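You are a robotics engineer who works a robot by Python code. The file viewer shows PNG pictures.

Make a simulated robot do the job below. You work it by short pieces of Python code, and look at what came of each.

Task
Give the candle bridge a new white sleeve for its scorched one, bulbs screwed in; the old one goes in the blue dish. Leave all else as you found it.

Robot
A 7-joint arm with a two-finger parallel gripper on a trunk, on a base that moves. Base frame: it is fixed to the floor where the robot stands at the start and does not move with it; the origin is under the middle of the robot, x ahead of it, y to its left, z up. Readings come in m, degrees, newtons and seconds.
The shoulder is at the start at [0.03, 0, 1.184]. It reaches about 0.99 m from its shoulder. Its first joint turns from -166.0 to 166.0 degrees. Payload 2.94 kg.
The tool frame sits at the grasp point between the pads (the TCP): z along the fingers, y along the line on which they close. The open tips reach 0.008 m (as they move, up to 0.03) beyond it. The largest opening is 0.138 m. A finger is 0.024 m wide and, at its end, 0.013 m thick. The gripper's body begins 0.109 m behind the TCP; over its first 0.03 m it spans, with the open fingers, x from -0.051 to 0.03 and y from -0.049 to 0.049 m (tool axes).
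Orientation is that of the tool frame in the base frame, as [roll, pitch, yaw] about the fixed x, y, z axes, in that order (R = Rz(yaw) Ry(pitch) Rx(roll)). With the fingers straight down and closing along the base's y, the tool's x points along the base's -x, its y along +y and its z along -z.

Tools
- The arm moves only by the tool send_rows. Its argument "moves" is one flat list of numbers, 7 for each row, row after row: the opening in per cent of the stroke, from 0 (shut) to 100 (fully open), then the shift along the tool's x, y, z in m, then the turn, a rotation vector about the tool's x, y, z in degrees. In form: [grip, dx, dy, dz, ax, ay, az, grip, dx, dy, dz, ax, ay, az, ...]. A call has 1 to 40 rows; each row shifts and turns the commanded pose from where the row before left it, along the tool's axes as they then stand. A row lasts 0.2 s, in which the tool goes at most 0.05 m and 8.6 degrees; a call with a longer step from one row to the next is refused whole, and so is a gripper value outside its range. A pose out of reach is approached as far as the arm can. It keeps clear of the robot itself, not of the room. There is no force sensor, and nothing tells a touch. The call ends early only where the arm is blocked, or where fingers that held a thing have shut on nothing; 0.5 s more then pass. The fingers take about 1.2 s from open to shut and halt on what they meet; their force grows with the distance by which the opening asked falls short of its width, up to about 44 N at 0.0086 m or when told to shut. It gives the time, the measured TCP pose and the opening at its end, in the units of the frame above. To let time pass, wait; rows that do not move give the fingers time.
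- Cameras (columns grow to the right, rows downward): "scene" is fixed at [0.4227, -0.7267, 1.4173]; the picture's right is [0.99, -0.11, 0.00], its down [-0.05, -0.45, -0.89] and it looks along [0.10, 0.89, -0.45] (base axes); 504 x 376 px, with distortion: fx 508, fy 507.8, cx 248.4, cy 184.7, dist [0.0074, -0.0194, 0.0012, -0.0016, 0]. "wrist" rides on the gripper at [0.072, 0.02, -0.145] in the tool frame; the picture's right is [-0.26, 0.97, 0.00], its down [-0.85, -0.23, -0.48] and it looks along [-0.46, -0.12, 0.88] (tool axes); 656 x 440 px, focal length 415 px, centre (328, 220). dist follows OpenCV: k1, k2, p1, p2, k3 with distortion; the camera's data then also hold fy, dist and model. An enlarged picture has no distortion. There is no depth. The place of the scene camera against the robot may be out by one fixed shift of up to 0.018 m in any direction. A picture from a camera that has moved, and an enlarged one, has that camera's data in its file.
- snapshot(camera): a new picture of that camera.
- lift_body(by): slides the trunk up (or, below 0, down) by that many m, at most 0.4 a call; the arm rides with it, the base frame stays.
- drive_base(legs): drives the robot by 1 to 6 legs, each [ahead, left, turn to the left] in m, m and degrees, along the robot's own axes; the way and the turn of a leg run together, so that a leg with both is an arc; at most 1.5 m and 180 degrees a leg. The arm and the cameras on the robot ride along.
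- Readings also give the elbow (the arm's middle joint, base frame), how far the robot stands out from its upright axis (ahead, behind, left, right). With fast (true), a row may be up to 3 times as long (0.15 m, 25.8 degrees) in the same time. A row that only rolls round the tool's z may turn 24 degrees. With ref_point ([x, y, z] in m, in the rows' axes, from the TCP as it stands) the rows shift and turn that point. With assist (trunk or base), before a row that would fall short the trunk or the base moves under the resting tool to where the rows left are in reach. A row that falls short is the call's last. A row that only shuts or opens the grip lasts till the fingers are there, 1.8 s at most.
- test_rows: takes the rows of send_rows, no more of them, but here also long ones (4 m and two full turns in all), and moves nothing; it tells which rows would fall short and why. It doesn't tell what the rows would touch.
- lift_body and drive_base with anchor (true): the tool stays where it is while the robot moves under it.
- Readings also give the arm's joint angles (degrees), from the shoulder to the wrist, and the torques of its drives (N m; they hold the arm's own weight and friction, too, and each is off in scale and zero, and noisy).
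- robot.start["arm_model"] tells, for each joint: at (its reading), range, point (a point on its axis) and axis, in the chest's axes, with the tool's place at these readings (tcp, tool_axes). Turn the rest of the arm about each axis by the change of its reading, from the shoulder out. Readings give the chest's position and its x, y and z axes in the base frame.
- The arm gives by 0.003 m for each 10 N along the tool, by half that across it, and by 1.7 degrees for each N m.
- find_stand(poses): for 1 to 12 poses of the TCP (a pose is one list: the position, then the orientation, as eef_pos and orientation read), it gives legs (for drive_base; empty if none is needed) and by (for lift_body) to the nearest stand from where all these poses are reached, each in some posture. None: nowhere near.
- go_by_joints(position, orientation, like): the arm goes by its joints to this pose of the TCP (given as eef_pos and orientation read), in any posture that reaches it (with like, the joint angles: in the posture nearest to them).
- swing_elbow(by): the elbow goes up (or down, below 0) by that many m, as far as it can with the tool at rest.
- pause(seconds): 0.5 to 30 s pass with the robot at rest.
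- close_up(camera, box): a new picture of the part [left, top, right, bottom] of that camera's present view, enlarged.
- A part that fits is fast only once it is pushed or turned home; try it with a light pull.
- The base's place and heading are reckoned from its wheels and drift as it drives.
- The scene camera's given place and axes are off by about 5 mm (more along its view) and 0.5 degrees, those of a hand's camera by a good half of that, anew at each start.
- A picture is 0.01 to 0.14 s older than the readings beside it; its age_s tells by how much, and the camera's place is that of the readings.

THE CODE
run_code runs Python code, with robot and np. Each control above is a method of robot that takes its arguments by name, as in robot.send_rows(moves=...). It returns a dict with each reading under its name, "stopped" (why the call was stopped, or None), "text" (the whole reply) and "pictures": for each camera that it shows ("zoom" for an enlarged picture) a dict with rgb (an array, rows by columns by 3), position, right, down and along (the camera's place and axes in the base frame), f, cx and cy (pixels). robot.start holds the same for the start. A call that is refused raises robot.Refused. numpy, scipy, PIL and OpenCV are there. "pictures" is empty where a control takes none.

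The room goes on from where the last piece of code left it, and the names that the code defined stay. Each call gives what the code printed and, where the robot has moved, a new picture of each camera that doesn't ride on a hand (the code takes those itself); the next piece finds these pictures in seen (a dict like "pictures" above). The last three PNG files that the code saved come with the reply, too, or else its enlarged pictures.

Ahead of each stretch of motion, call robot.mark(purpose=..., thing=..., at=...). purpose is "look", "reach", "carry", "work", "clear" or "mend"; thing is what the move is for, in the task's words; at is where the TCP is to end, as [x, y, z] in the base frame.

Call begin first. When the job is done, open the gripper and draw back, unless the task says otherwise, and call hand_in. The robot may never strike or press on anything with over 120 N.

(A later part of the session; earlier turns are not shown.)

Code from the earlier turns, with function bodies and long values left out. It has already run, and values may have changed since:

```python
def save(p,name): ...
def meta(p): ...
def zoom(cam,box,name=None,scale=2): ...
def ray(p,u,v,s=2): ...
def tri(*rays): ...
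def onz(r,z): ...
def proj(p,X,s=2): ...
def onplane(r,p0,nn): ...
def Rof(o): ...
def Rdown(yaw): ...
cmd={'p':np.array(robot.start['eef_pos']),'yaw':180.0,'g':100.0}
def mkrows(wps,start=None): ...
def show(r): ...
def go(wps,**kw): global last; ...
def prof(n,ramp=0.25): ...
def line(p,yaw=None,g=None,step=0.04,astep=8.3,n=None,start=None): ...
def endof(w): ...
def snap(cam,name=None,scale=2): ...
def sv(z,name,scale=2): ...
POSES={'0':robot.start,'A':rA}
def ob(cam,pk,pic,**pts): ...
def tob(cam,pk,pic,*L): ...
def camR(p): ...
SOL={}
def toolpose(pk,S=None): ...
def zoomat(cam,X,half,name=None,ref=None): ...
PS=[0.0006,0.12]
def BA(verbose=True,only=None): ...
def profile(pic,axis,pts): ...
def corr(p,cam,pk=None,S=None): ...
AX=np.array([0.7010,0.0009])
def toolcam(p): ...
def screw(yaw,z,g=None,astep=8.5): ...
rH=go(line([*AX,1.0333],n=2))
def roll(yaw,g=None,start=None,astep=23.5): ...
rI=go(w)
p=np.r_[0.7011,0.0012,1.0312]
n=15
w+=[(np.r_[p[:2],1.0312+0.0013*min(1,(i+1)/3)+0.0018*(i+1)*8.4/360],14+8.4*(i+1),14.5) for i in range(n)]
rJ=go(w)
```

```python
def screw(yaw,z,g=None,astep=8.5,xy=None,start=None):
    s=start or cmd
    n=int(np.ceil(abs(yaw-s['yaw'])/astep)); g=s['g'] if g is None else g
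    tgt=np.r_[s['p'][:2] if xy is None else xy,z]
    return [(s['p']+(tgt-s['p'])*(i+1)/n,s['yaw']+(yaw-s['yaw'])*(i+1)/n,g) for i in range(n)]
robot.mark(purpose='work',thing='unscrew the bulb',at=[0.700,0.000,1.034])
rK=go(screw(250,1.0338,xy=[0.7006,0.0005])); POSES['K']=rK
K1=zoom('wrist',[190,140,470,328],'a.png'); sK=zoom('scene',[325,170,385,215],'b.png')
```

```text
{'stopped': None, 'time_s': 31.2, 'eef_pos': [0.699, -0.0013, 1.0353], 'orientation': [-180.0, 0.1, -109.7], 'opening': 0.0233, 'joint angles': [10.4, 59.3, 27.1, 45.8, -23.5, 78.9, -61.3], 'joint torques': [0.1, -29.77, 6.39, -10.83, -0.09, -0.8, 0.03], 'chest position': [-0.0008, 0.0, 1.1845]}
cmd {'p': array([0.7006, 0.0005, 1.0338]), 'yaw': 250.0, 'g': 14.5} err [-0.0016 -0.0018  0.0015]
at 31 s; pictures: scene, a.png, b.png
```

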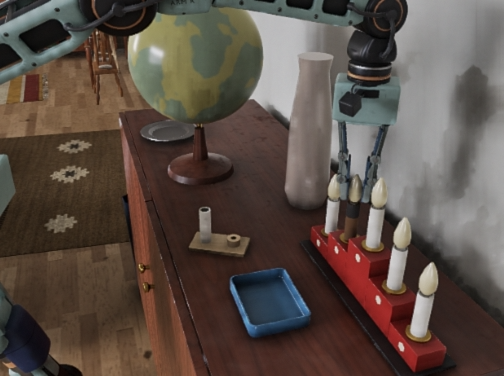

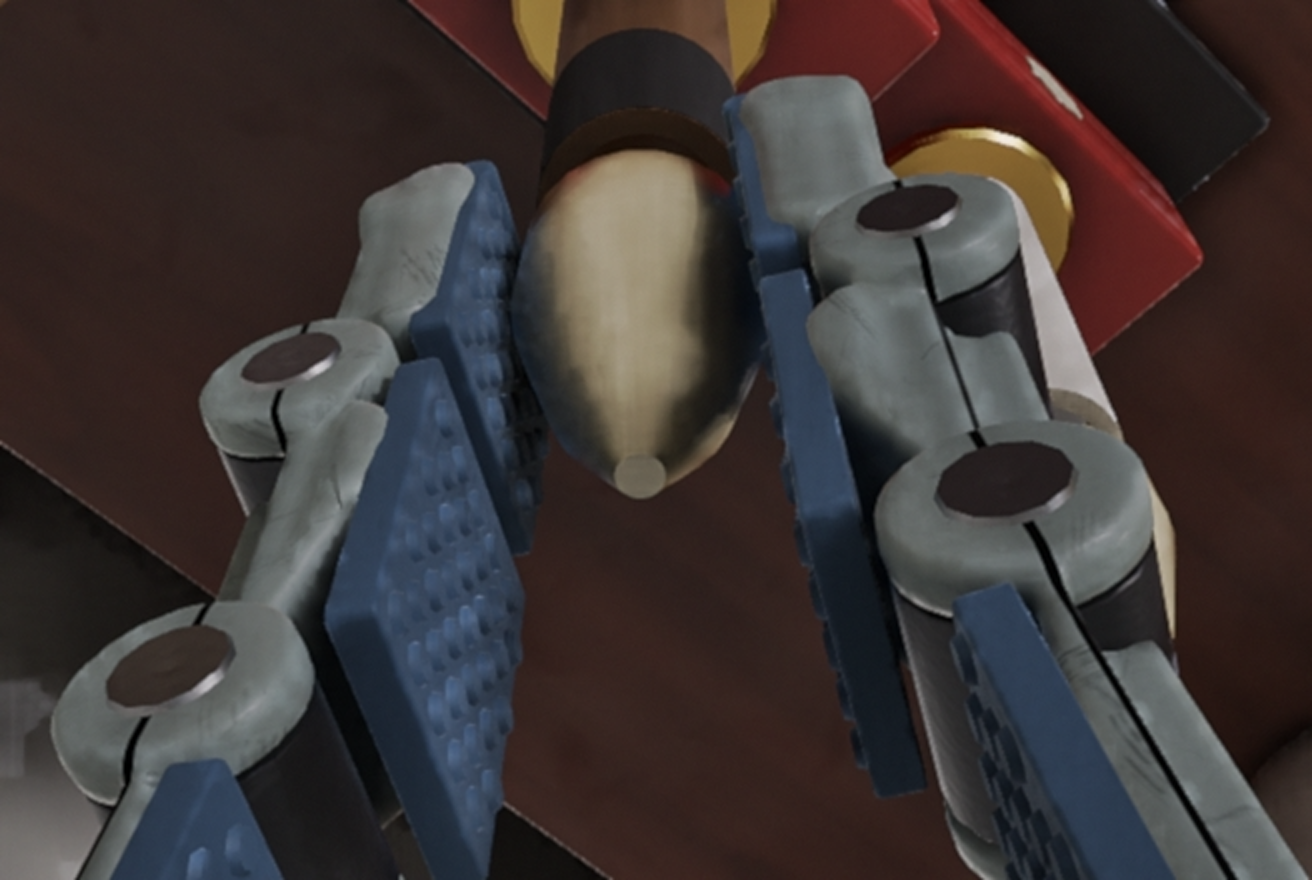

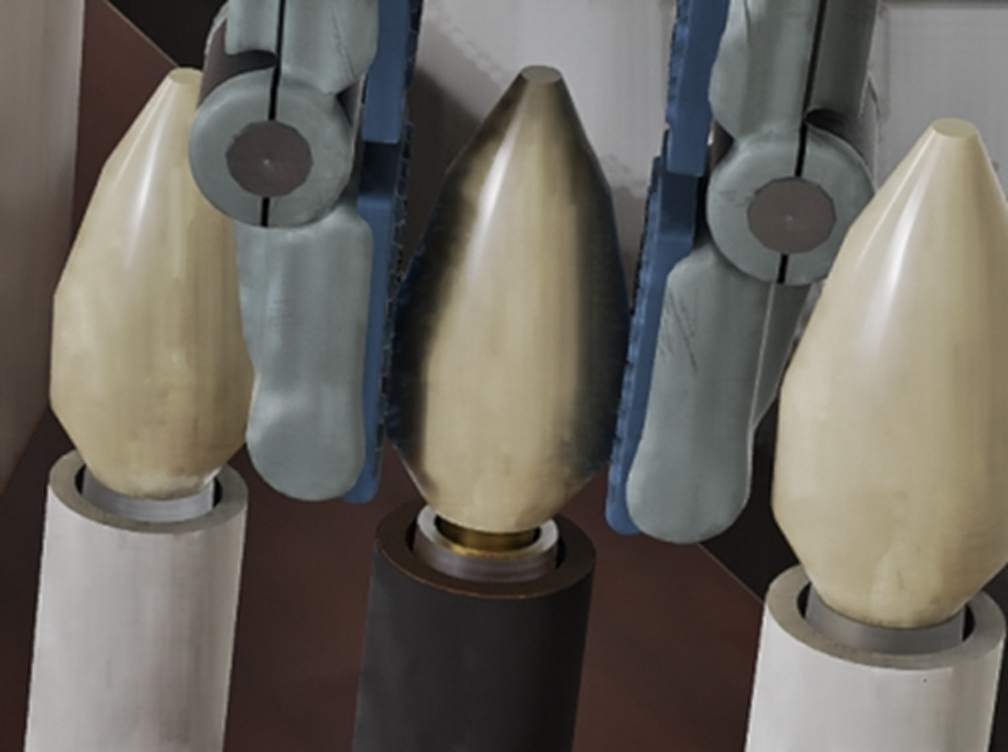

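```python
w=screw(360,1.0352,xy=[0.7006,0.0005]); print(robot.test_rows(moves=mkrows(w))['text'])
robot.mark(purpose='work',thing='unscrew the bulb',at=[0.700,0.000,1.035])
rL=go(w); POSES['L']=rL
L1=zoom('wrist',[190,140,470,328],'a.png'); sL=zoom('scene',[325,170,385,215],'b.png')
```

```text
every row is in reach
{'stopped': None, 'time_s': 34.1, 'eef_pos': [0.7005, -0.0009, 1.0349], 'orientation': [179.8, -0.2, 0.3], 'opening': 0.0233, 'joint angles': [15.0, 62.0, 41.8, 45.8, -36.6, 81.5, -166.4], 'joint torques': [1.63, -29.0, 8.58, -7.88, -0.07, 0.82, -0.03], 'chest position': [0.0012, -0.0005, 1.1838]}
cmd {'p': array([0.7006, 0.0005, 1.0352]), 'yaw': 360.0, 'g': 14.5} err [-0.0001 -0.0014 -0.0003]
at 34 s; pictures: scene, a.png, b.png
```

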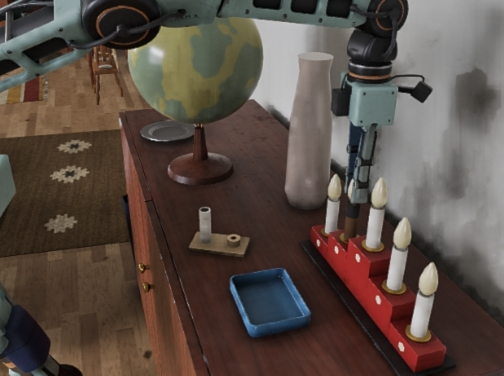

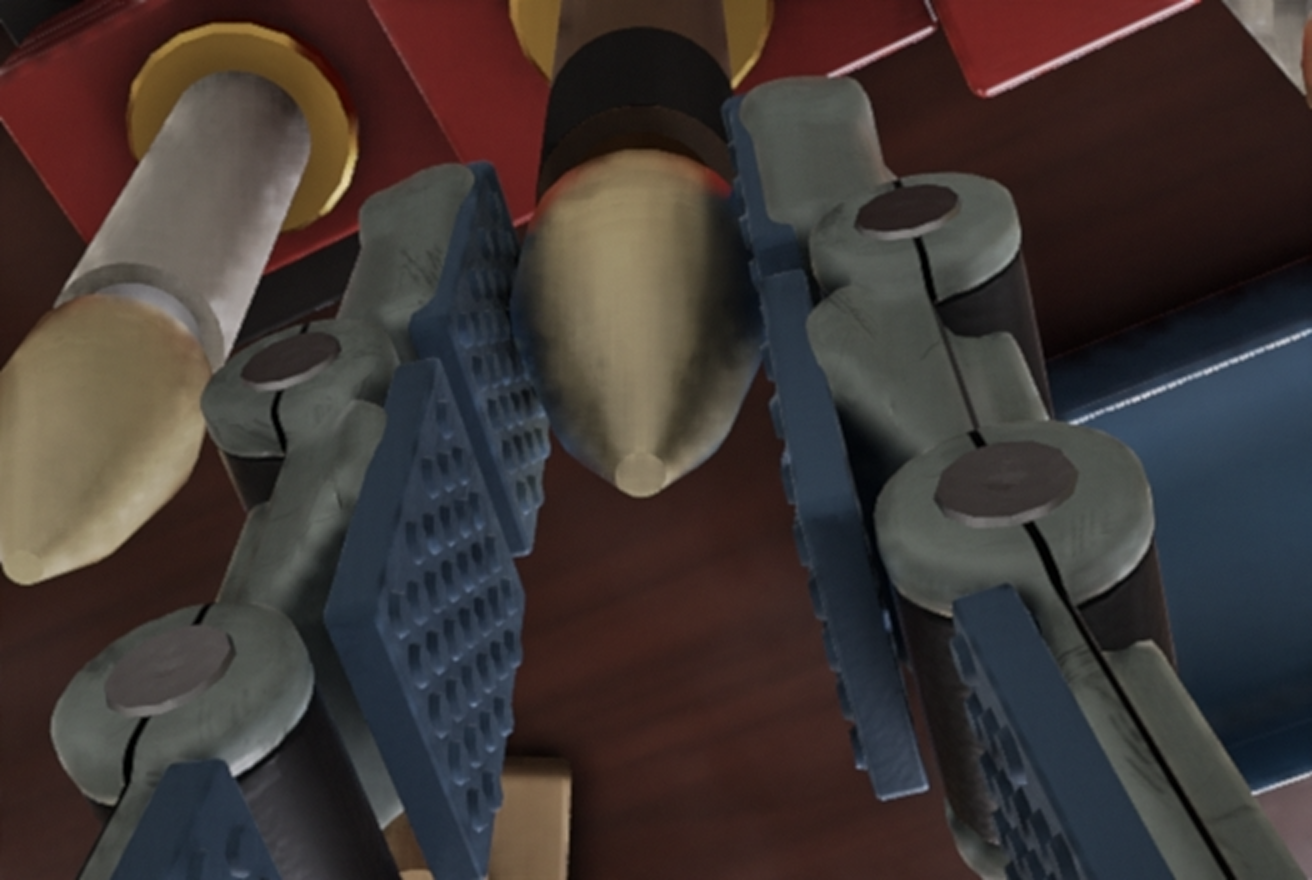

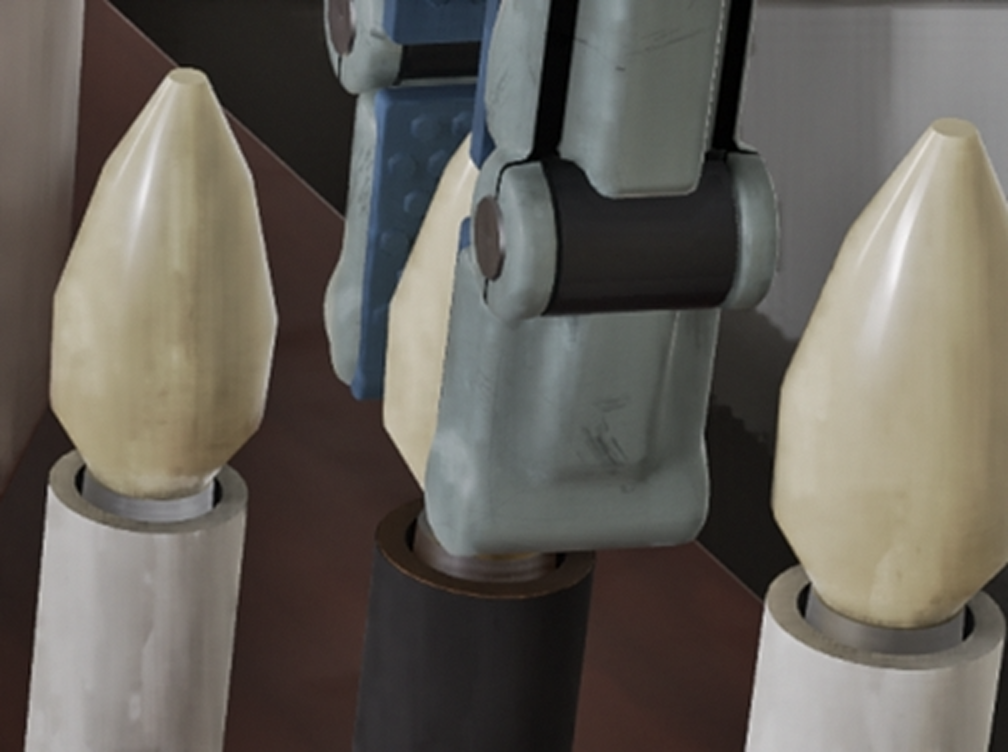

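```python
robot.mark(purpose='work',thing='grip the bulb anew to unscrew it further',at=[0.700,0.000,1.033])
p=np.r_[0.7009,0.0009,1.0328]
w=[(p,360,14.5),(p,360,28)]; w+=roll(14,start=endof(w))
rM=go(w); POSES['M']=rM
M1=zoom('wrist',[190,140,470,328],'a.png'); sM=zoom('scene',[325,170,385,215],'b.png')
```

```text
{'stopped': None, 'time_s': 38.2, 'eef_pos': [0.7002, -0.0005, 1.0326], 'orientation': [-179.8, -0.1, 14.0], 'opening': 0.0381, 'joint angles': [-5.2, 57.8, -13.9, 45.6, 12.2, 77.7, 161.1], 'joint torques': [-0.2, -26.02, 0.31, -8.79, 0.12, -0.02, -0.02], 'chest position': [-0.001, 0.0, 1.1841]}
cmd {'p': array([0.7009, 0.0009, 1.0328]), 'yaw': np.float64(14.0), 'g': 28} err [-0.0007 -0.0014 -0.0002]
at 38 s; pictures: scene, a.png, b.png
```

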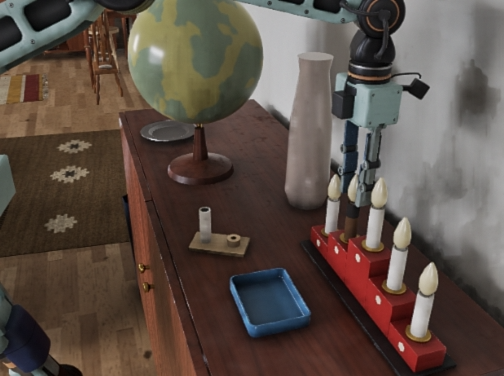

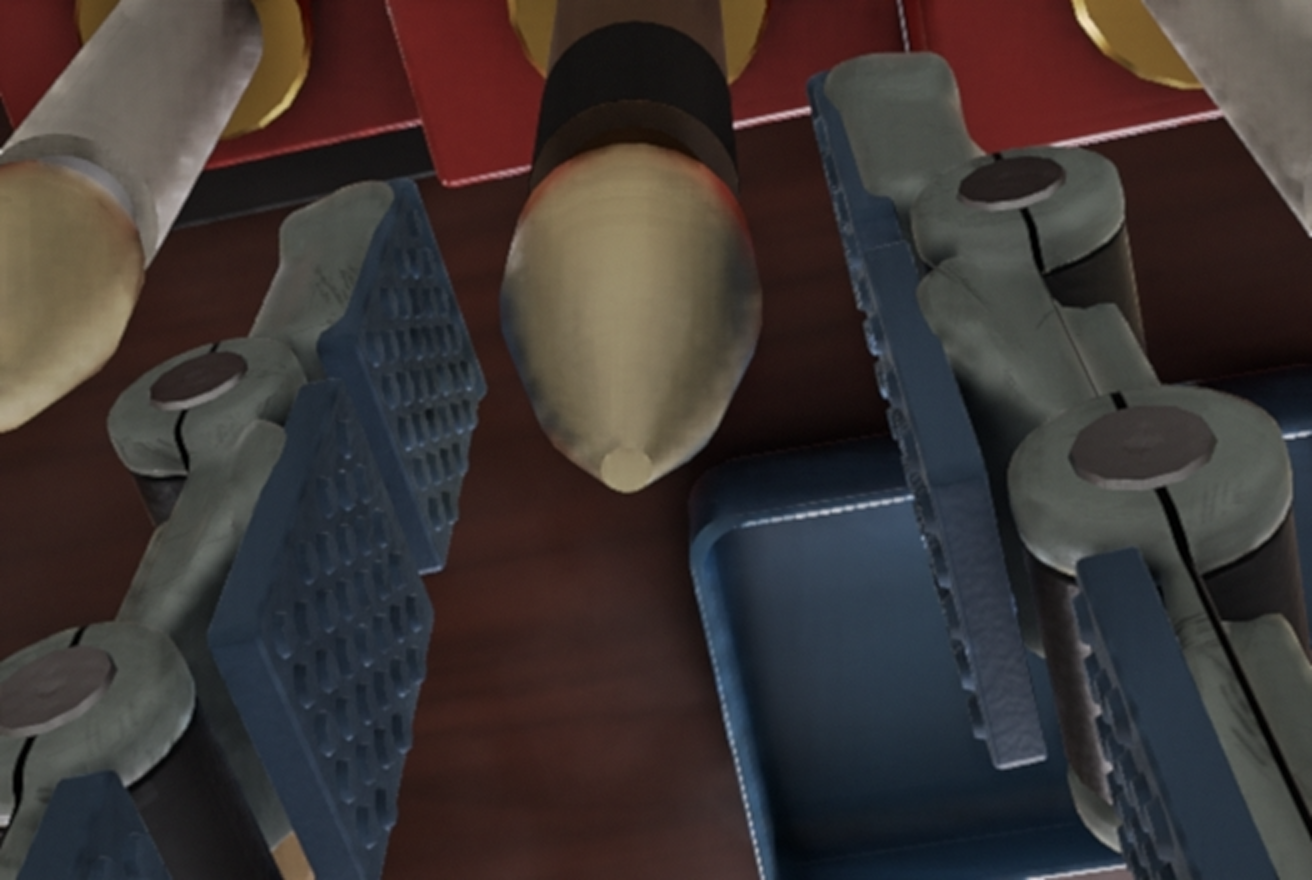

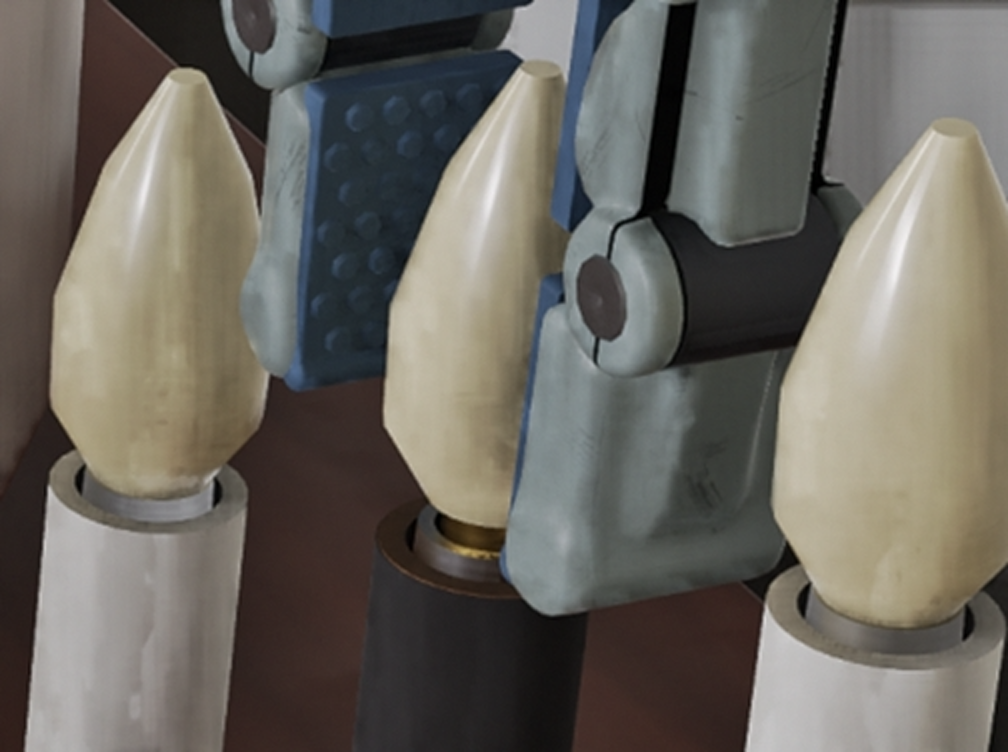

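```python
print('tip in tool',onz(ray(toolcam(M1),626,470),-0.0158))
robot.mark(purpose='work',thing='unscrew the bulb',at=[0.700,0.000,1.035])
p=np.r_[0.7011,0.0013,1.0326]
w=[(p,14,20),(p,14,14.5)]
w+=screw(72,1.0354,xy=[0.7009,0.0009],start=endof(w))
rN=go(w); POSES['N']=rN
N1=zoom('wrist',[190,140,470,328],'a.png'); sN=zoom('scene',[325,170,385,215],'b.png')
```

```text
tip in tool [ 0.001  -0.0007 -0.0158]
{'stopped': None, 'time_s': 40.8, 'eef_pos': [0.7003, 0.0009, 1.0342], 'orientation': [-180.0, 0.0, 72.2], 'opening': 0.0231, 'joint angles': [-1.9, 57.3, -4.7, 45.4, 4.0, 77.5, 106.3], 'joint torques': [0.95, -30.37, 1.49, -12.32, 0.07, -0.43, 0.0], 'chest position': [-0.0006, 0.0001, 1.184]}
cmd {'p': array([0.7009, 0.0009, 1.0354]), 'yaw': 72.0, 'g': 14.5} err [-0.0006  0.     -0.0012]
at 41 s; pictures: scene, a.png, b.png
```

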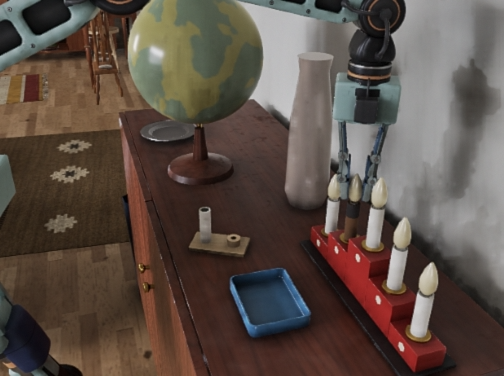

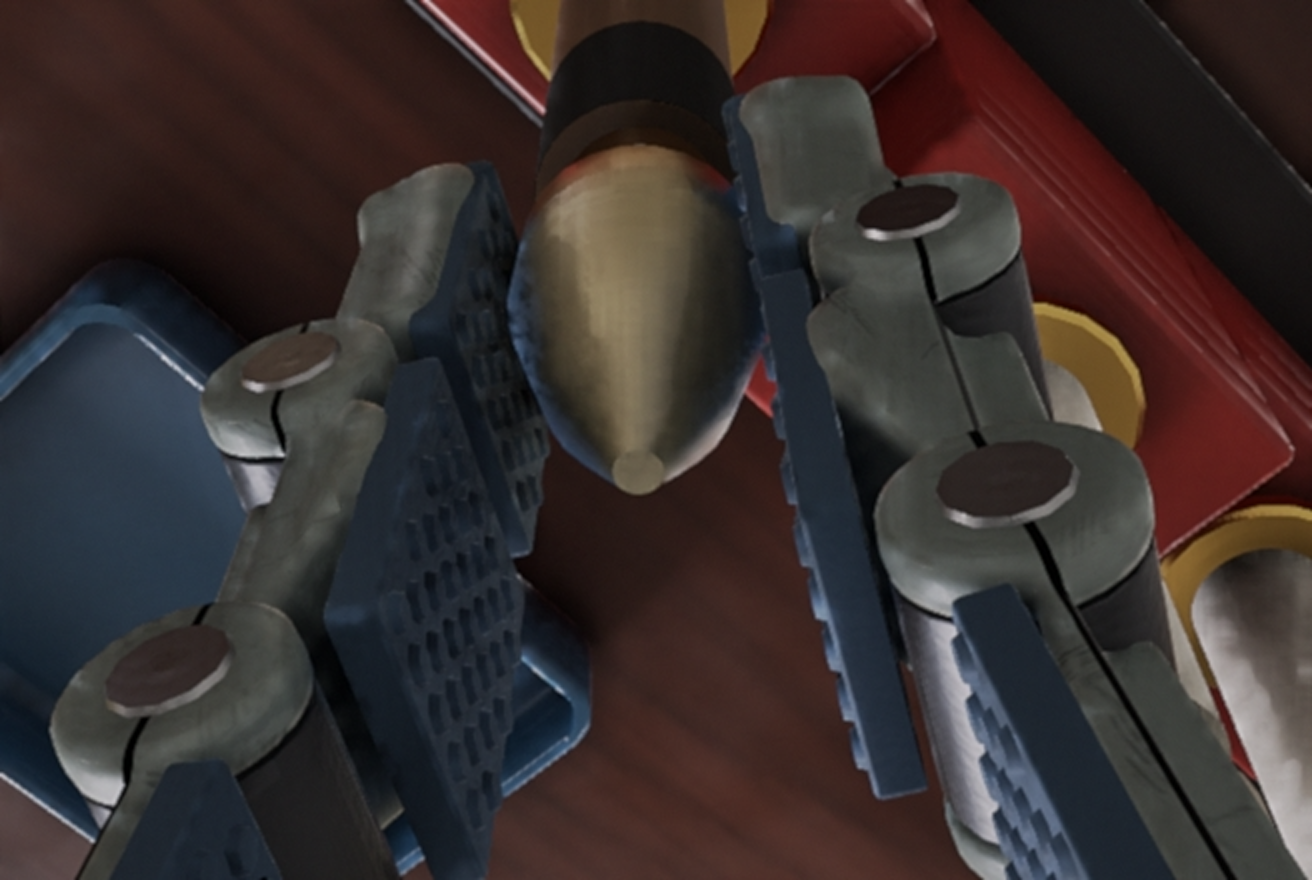

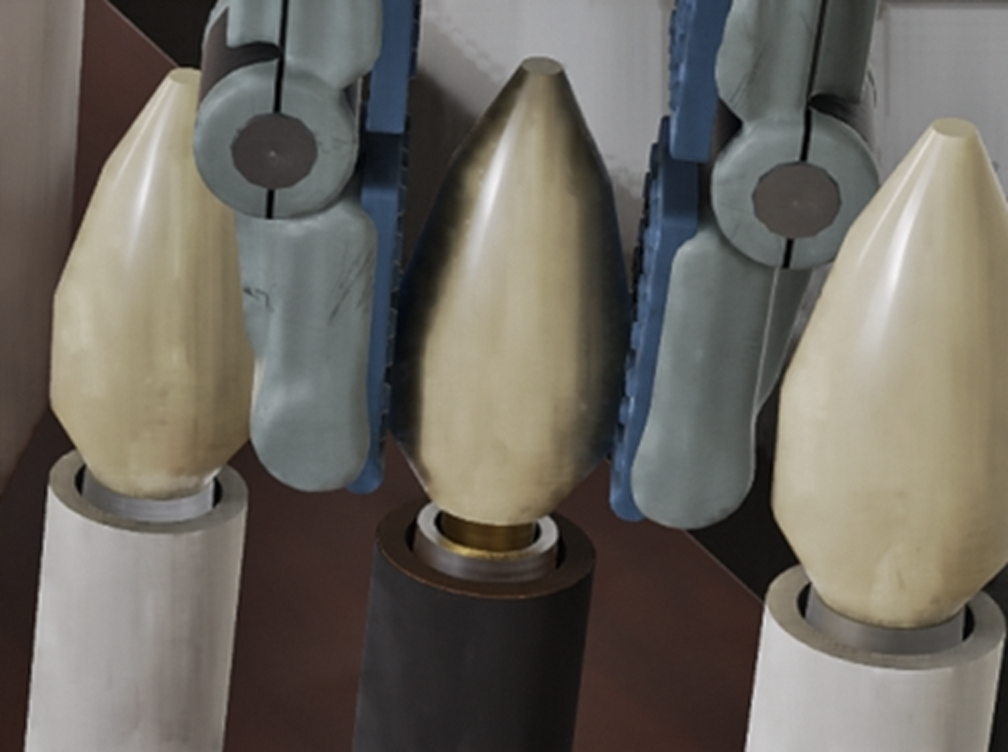

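```python
robot.mark(purpose='work',thing='unscrew the bulb',at=[0.700,0.000,1.036])
rO=go(screw(250,1.0360,xy=[0.7008,0.0007])); POSES['O']=rO
O1=zoom('wrist',[190,140,470,328],'a.png'); sO=zoom('scene',[325,170,385,215],'b.png')
```

```text
{'stopped': None, 'time_s': 45.3, 'eef_pos': [0.7007, 0.0005, 1.0365], 'orientation': [-179.8, -0.1, -109.7], 'opening': 0.0231, 'joint angles': [9.4, 58.7, 24.8, 45.5, -21.5, 78.9, -61.9], 'joint torques': [0.89, -25.62, 5.69, -8.94, -0.02, 0.01, -0.01], 'chest position': [-0.001, 0.0, 1.1843]}
cmd {'p': array([0.7008, 0.0007, 1.036 ]), 'yaw': 250.0, 'g': 14.5} err [-0.0001 -0.0002  0.0005]
at 45 s; pictures: scene, a.png, b.png
```

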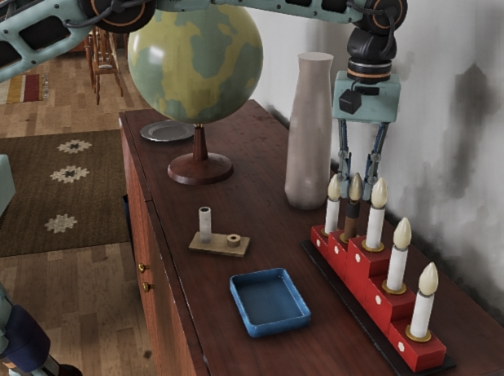

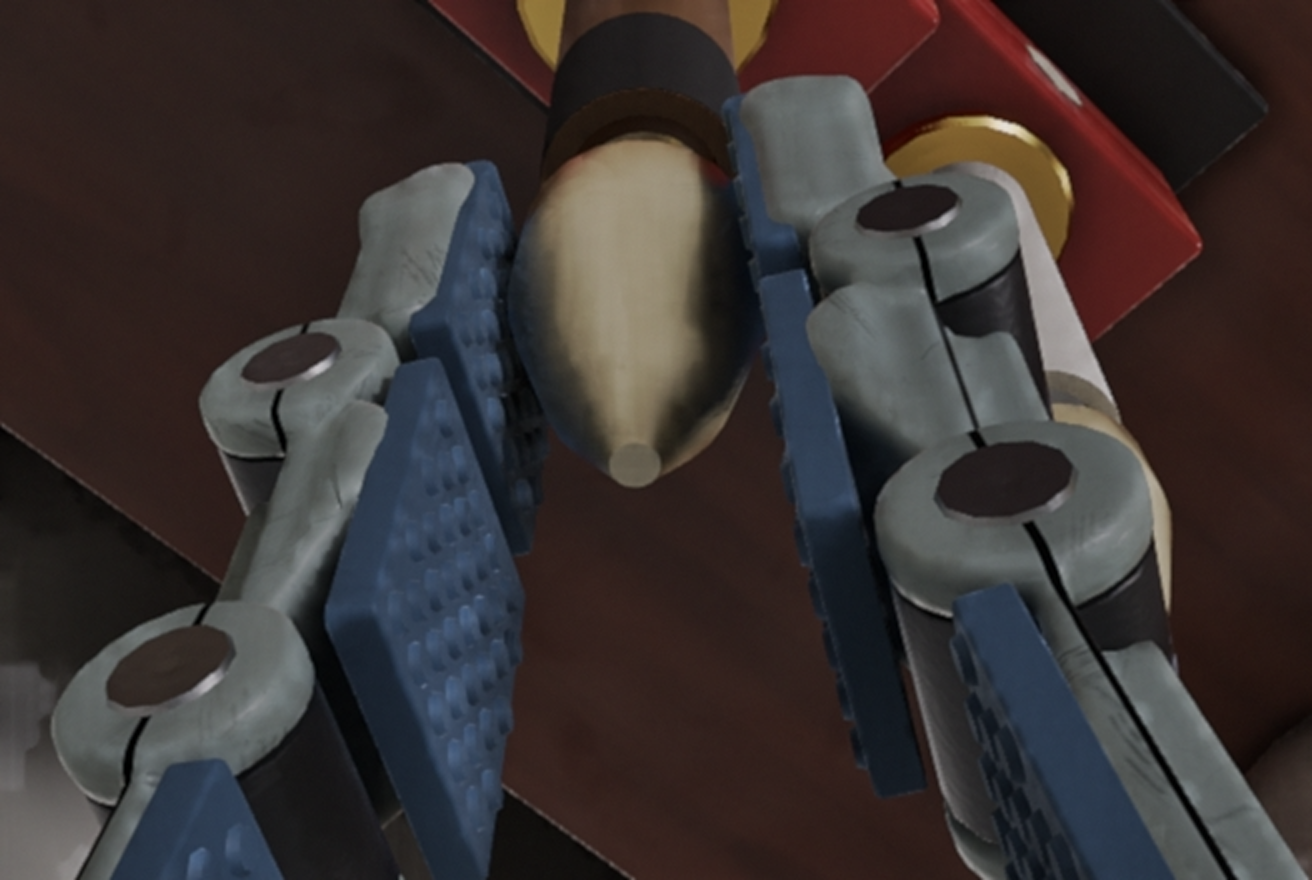

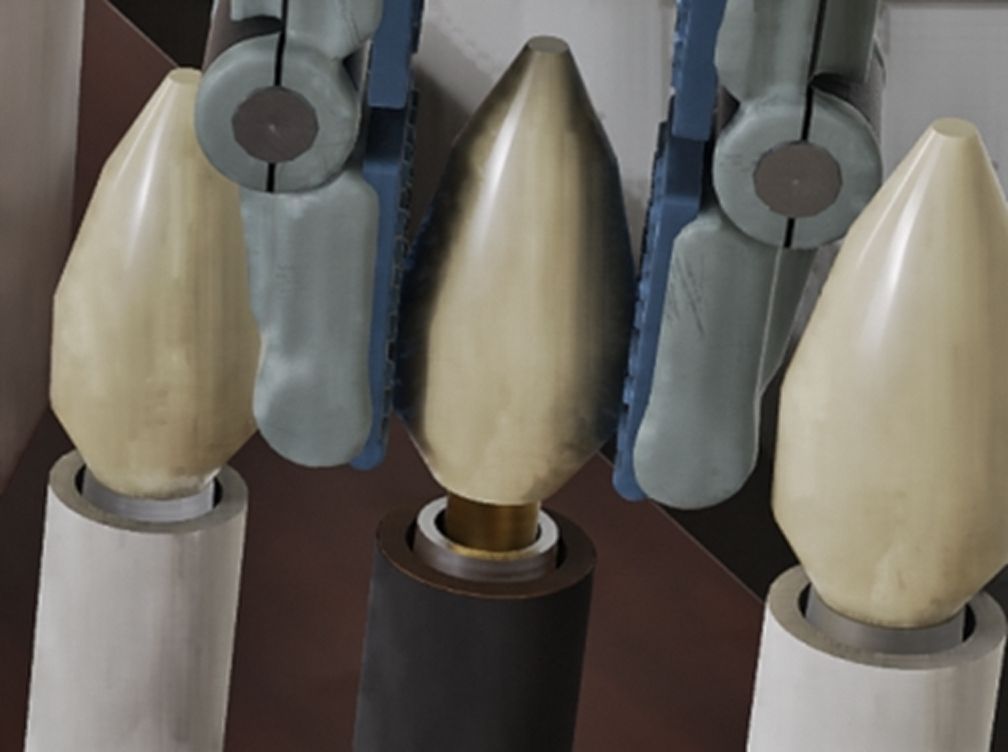

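```python
robot.mark(purpose='carry',thing='bulb, to its rest on the wooden stand',at=[0.504,0.100,0.907])
rP=go(line([0.7006,0.0007,1.066],step=0.01)); POSES['P']=rP
P1=zoom('wrist',[210,100,450,261],'a.png'); sP=zoom('scene',[322,156,396,211],'b.png')
```

```text
{'stopped': None, 'time_s': 46.3, 'eef_pos': [0.6995, -0.0001, 1.0674], 'orientation': [-180.0, 0.0, -109.9], 'opening': 0.0231, 'joint angles': [8.7, 57.8, 24.8, 42.3, -21.1, 82.9, -62.2], 'joint torques': [-0.52, -25.93, 5.34, -9.22, 0.1, 0.15, -0.06], 'chest position': [-0.001, 0.0, 1.1843]}
cmd {'p': array([0.7006, 0.0007, 1.066 ]), 'yaw': np.float64(250.0), 'g': 14.5} err [-0.0011 -0.0008  0.0014]
at 46 s; pictures: scene, a.png, b.png
```

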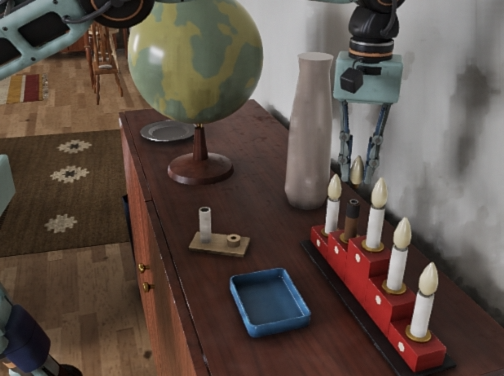

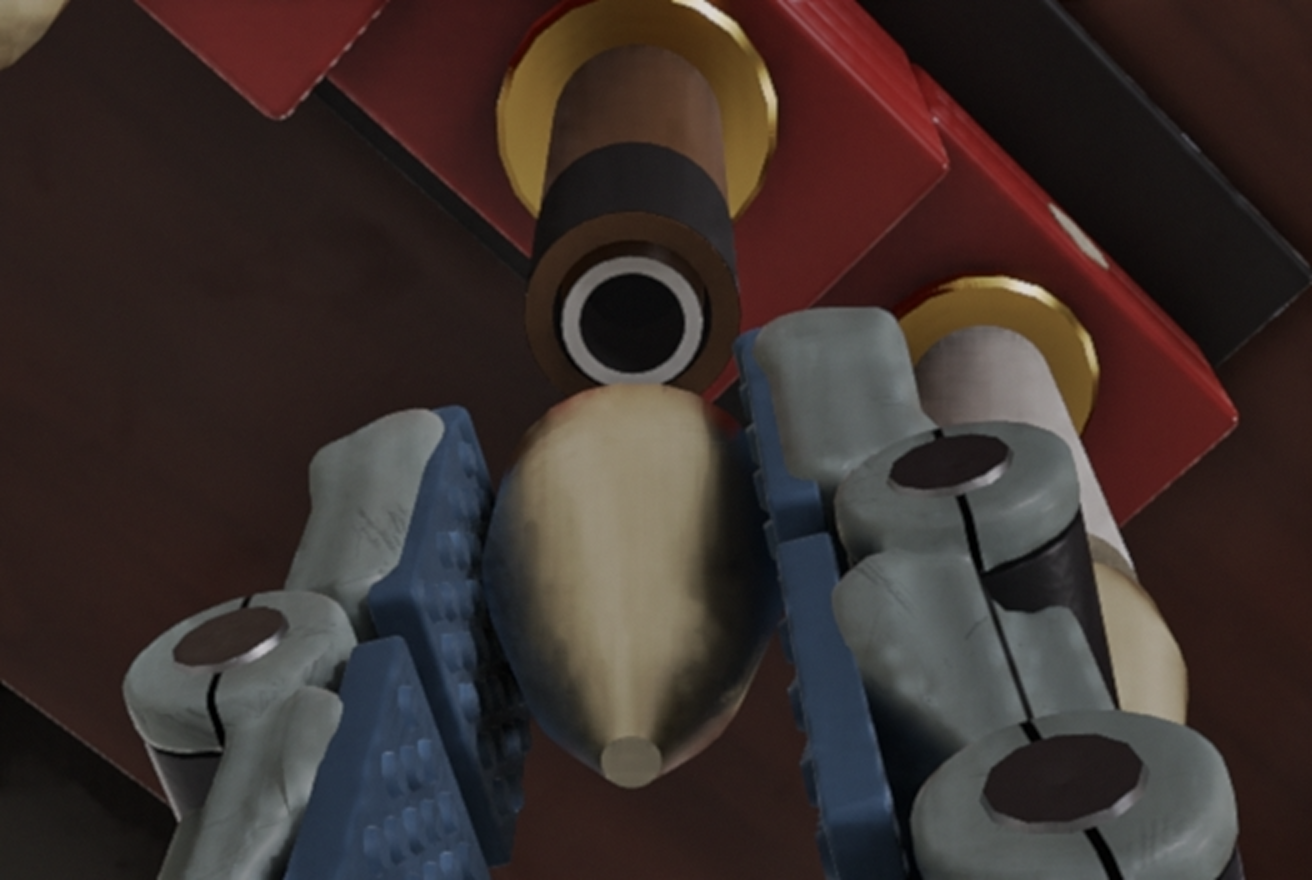

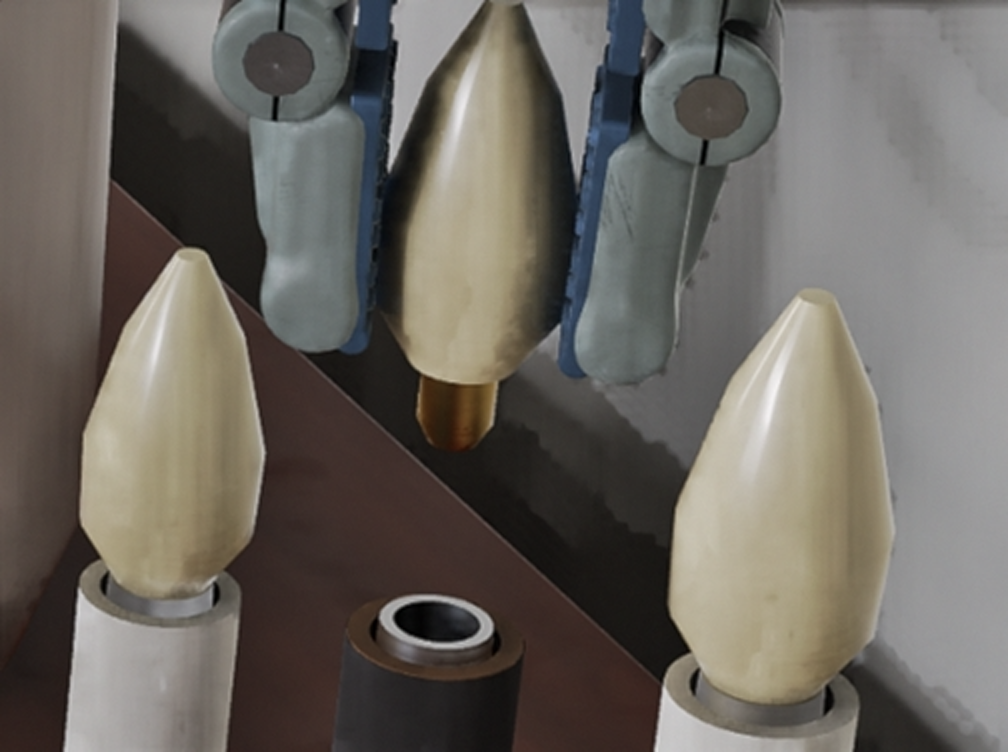

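```python
ALLP=dict(POSES); 
for k in 'DEFGHIJKLMNO': POSES.pop(k)
PS[0]=0.0009
ob('w','P',P1,sock=(632,322),hex5=(1081,236))
ob('s',None,sP,sock=(437,621))
tob('w','P',P1,('capP',1,-1,(229,635)),('capP',1,1,(949,462)),('midP',1,1,(1063,779)))
tob('s','P',sP,('capP',1,1,(278,63)),('capP',1,-1,(711,107)))
BA()
c,Q=toolpose('P'); print(c)
profile(sP,c,{'neckL':(408,355),'neckR':(520,366),'capL':(417,413),'capR':(495,422),'botL':(429,438),'botR':(478,443)})
print('tip',onz(ray(toolcam(P1),631,762),-0.0148))
def spline(pts,yaw,g=None,step=0.035,astep=8.3,start=None,gfun=None):
    # smooth bezier through control points, timed by arc length
    from math import comb
    s=start or cmd; g=s['g'] if g is None else g
    P=np.array([s['p']]+[np.array(x,float) for x in pts]); m=len(P)-1
    t=np.linspace(0,1,400); B=sum(comb(m,i)*np.outer(t**i*(1-t)**(m-i),P[i]) for i in range(m+1))
    sl=np.r_[0,np.cumsum(np.linalg.norm(np.diff(B,axis=0),axis=1))]; L=sl[-1]; A=abs(yaw-s['yaw']); n=2
    while True:
        mm=np.diff(np.r_[0,prof(n)]).max()
        if mm*L<=step and mm*A<=astep: break
        n+=1
    return [(np.array([np.interp(f*L,sl,B[:,j]) for j in range(3)]),s['yaw']+(yaw-s['yaw'])*f,g) for f in prof(n)]
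H=SOL['X']['hole']
w=spline([[0.64,0.015,1.08],[H[0]+0.001,H[1]+0.001,1.05],[H[0]+0.001,H[1]+0.001,0.945]],215)
for x in w: print(x[0],round(x[1]))
```

```text
res ('w', 'A', 'rootA', 1, 1) [0.0285 0.7599]
res ('s', 'A', 'tipA', -1, 1) [-0.5263 -0.066 ]
cost 13.11691786698317 106
s [ 0.0141  0.0051  0.0041 -0.0005  0.0034 -0.0056  0.0027] 
w [ 0.0004 -0.0035 -0.0013  0.0004 -0.0012 -0.0023 -0.0004] [0.0002 0.0006 0.0013 0.0016 0.0014 0.0016 0.0025]
pose 0 [ 0.      0.0004  0.      0.0001 -0.0001  0.0014]
pose A [ 0.     -0.0007  0.0007  0.0013  0.0005 -0.0004]
pose B [-0.0002  0.0001 -0.0001 -0.0001  0.0007 -0.0005]
pose C [ 0.0002 -0.0002 -0.0007  0.0001  0.0003  0.0001]
pose P [-0.0001  0.0005  0.0001 -0.0001 -0.0012 -0.0006]
hole [0.5039 0.1003 0.8724] [0.0008 0.001  0.0015]
nsl [0.4507 0.1175 0.9284] [0.0009 0.001  0.0014]
sock [ 0.6998 -0.0006  0.9974] [0.0005 0.0007 0.0013]
tip1 [ 0.7417 -0.2055  1.0152] [0.0006 0.0007 0.0012]
tip2 [ 0.7278 -0.1372  1.045 ] [0.0006 0.0006 0.0012]
tip3 [ 0.714  -0.0688  1.0749] [0.0005 0.0005 0.0012]
tip4 [ 0.6998 -0.0002  1.045 ] [0.0005 0.0005 0.0012]
tip5 [0.6856 0.0684 1.0152] [0.0005 0.0007 0.0012]
capA [ 0.0135  0.0367 -0.008 ] [0.0002 0.0002 0.0011]
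capB [ 0.0135  0.0343 -0.0079] [0.0002 0.0002 0.0011]
capP [ 0.0135  0.0249 -0.0082] [0.0002 0.0002 0.0011]
midA [ 0.0135  0.0377 -0.0478] [0.0002 0.0003 0.0011]
midB [ 0.0135  0.0353 -0.0477] [0.0002 0.0002 0.0011]
midP [ 0.0135  0.0259 -0.048 ] [0.0002 0.0003 0.0012]
rootA [ 0.0117  0.0249 -0.0036] [0.0004 0.0005 0.0012]
tipA [0.012  0.0235 0.0289] [0.0004 0.0005 0.001 ]
[0.6994 0.0004 1.0675]
neckL r 0.0065 z 1.0330
neckR r 0.0069 z 1.0331
capL r 0.0046 z 1.0252
capR r 0.0048 z 1.0252
botL r 0.0029 z 1.0220
botR r 0.0030 z 1.0221
tip [ 0.0006 -0.0001 -0.0148]
[0.6892 0.0039 1.068 ] 249
[0.6652 0.0131 1.0692] 245
[0.6342 0.0275 1.0663] 241
[0.6043 0.043  1.0593] 237
[0.5759 0.0587 1.0482] 232
[0.5497 0.074  1.0323] 228
[0.5271 0.0875 1.0104] 224
[0.5111 0.0974 0.9818] 220
[0.5055 0.101  0.957 ] 216
[0.5049 0.1013 0.945 ] 215
at 46 s; pictures: none, as the robot has not moved
```

```python
rQ=go(w); POSES['Q']=rQ
Q1=zoom('wrist',[210,100,450,261],'a.png'); sQ=zoom('scene',[180,175,285,253],'b.png'); pQ=snap('wrist','c.png')
```

```text
{'stopped': None, 'time_s': 48.7, 'eef_pos': [0.5046, 0.1025, 0.9455], 'orientation': [-179.9, 0.1, -145.0], 'opening': 0.0231, 'joint angles': [3.2, 35.7, 19.7, 105.3, -17.3, 41.7, -9.0], 'joint torques': [-0.01, -19.87, 4.67, -6.09, 0.06, 0.06, -0.02], 'chest position': [-0.0012, 0.0001, 1.1836]}
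cmd {'p': array([0.5049, 0.1013, 0.945 ]), 'yaw': np.float64(215.0), 'g': 14.5} err [-0.0003  0.0012  0.0005]
at 49 s; pictures: scene, a.png, b.png, c.png
```

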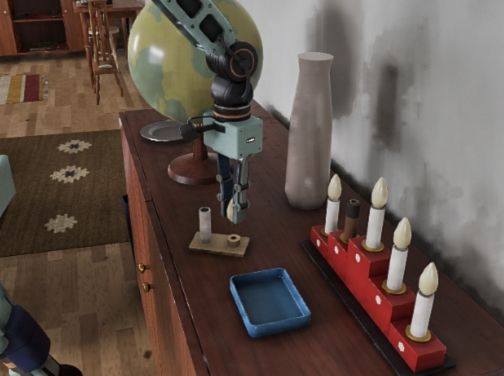

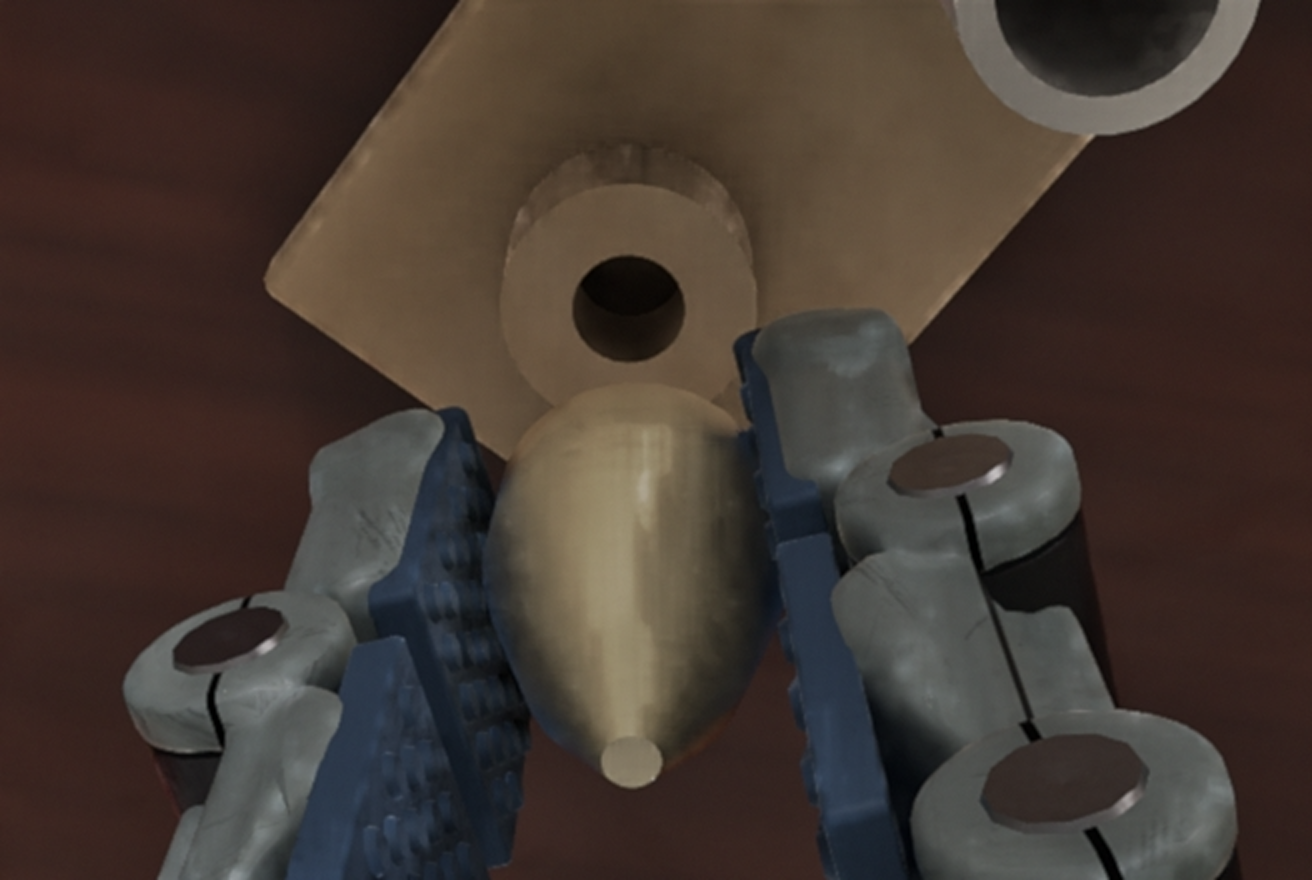

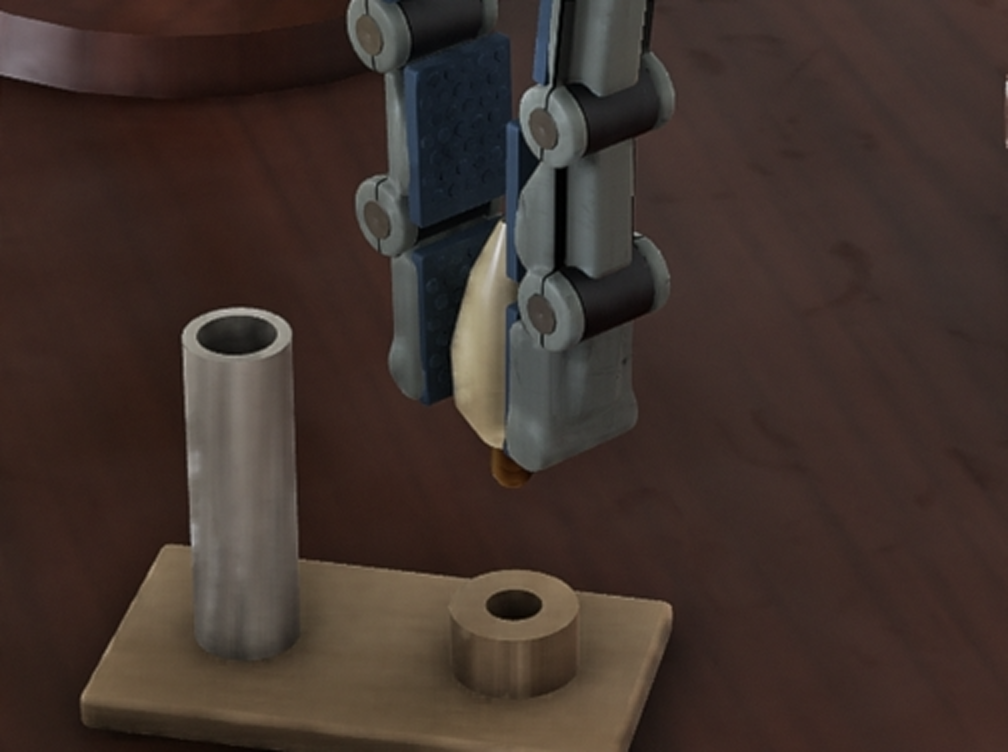

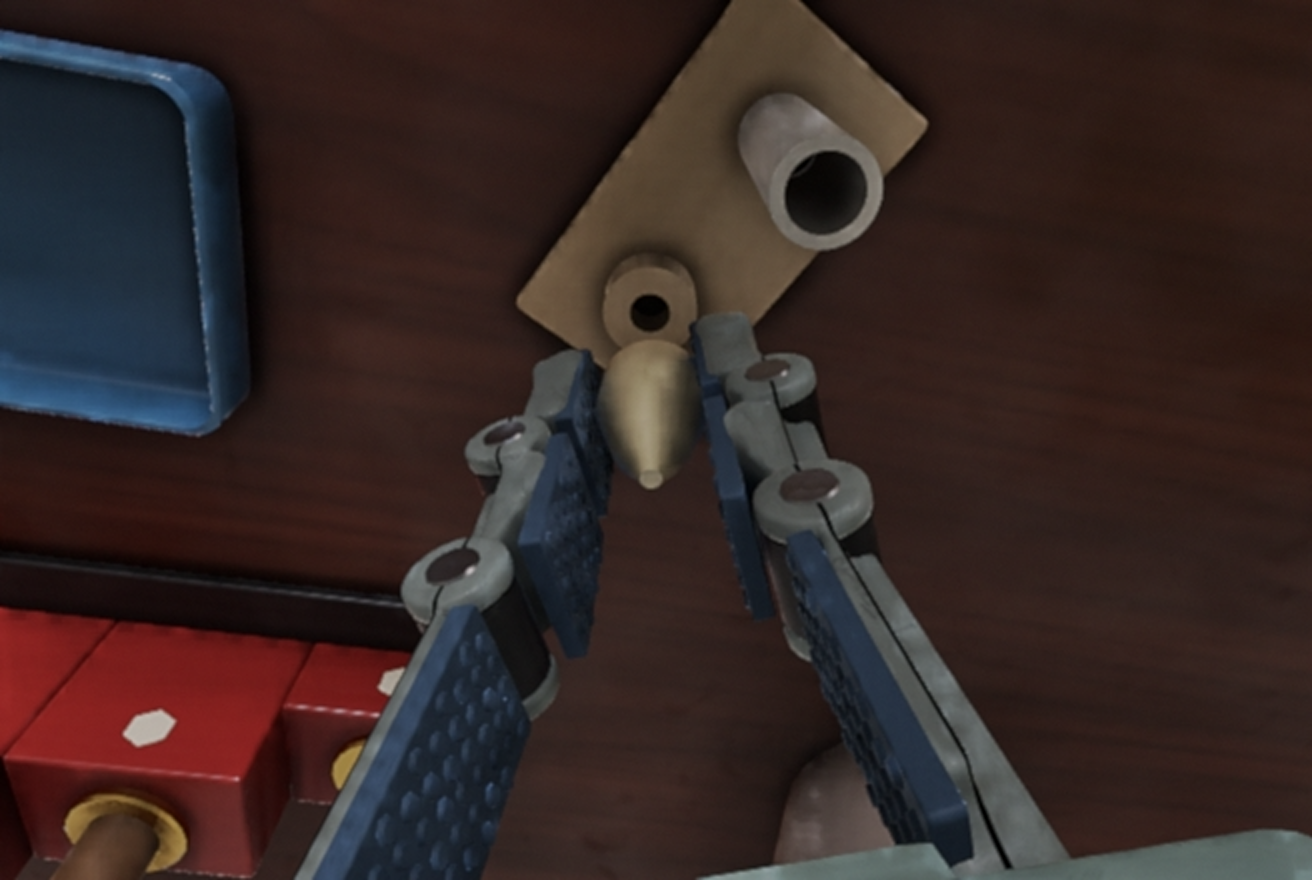

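```python
ob('w','Q',Q1,hole=(629,308))
ob('w','Q',pQ,nsl=(826,193),hex4=(149,728))
ob('s',None,sQ,hole=(514,605),nsl=(237,334))
tob('s','Q',sQ,('capP',1,1,(376,219)),('capP',1,-1,(541,315)),('midP',1,1,(369,35)),('midP',1,-1,(542,129)))
BA(False)
c,Q=toolpose('Q'); X=SOL['X']; print(c,X['hole'],X['nsl'],X['sock'])
cap=c+Q@np.array([0.0006,-0.0001,0.0455]); print('hole-cap',X['hole']-cap, 'cap px',proj(corr(sQ,'s'),cap))
Q2=zoom('wrist',[350,35,470,135],'a.png')
```

```text
res ('w', '0', 'b1tbn') [ 0.5107 -0.2986]
res ('w', 'A', 'rootA', 1, 1) [0.0673 0.7608]
res ('s', 'A', 'tipA', -1, 1) [-0.527  -0.0469]
cost 14.767625078961844 124
s [ 0.0142  0.0049  0.0048 -0.0008  0.0034 -0.0055  0.0015] 
w [ 0.0004 -0.0035 -0.0012  0.0008 -0.0014 -0.002  -0.0012] [0.0002 0.0006 0.0012 0.0014 0.0013 0.0015 0.0022]
pose 0 [ 0.0001  0.0005 -0.      0.     -0.0002  0.0015]
pose A [ 0.0001 -0.0007  0.0006  0.0012  0.0001 -0.0003]
pose B [-0.0001  0.0001 -0.      0.0006  0.0005 -0.0009]
pose C [ 0.0003 -0.0002 -0.0008  0.0003  0.0003  0.0002]
pose P [ 0.0001  0.0005 -0.      0.0001 -0.0012 -0.0006]
pose Q [-0.0005 -0.0002  0.0003  0.0004  0.0003 -0.0003]
[0.5041 0.1023 0.9458] [0.5039 0.1009 0.8719] [0.4507 0.1181 0.928 ] [ 0.6999 -0.0007  0.9973]
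hole-cap [ 0.0002 -0.001  -0.0284] cap px [511.9494 482.411 ]
at 49 s; pictures: a.png
```

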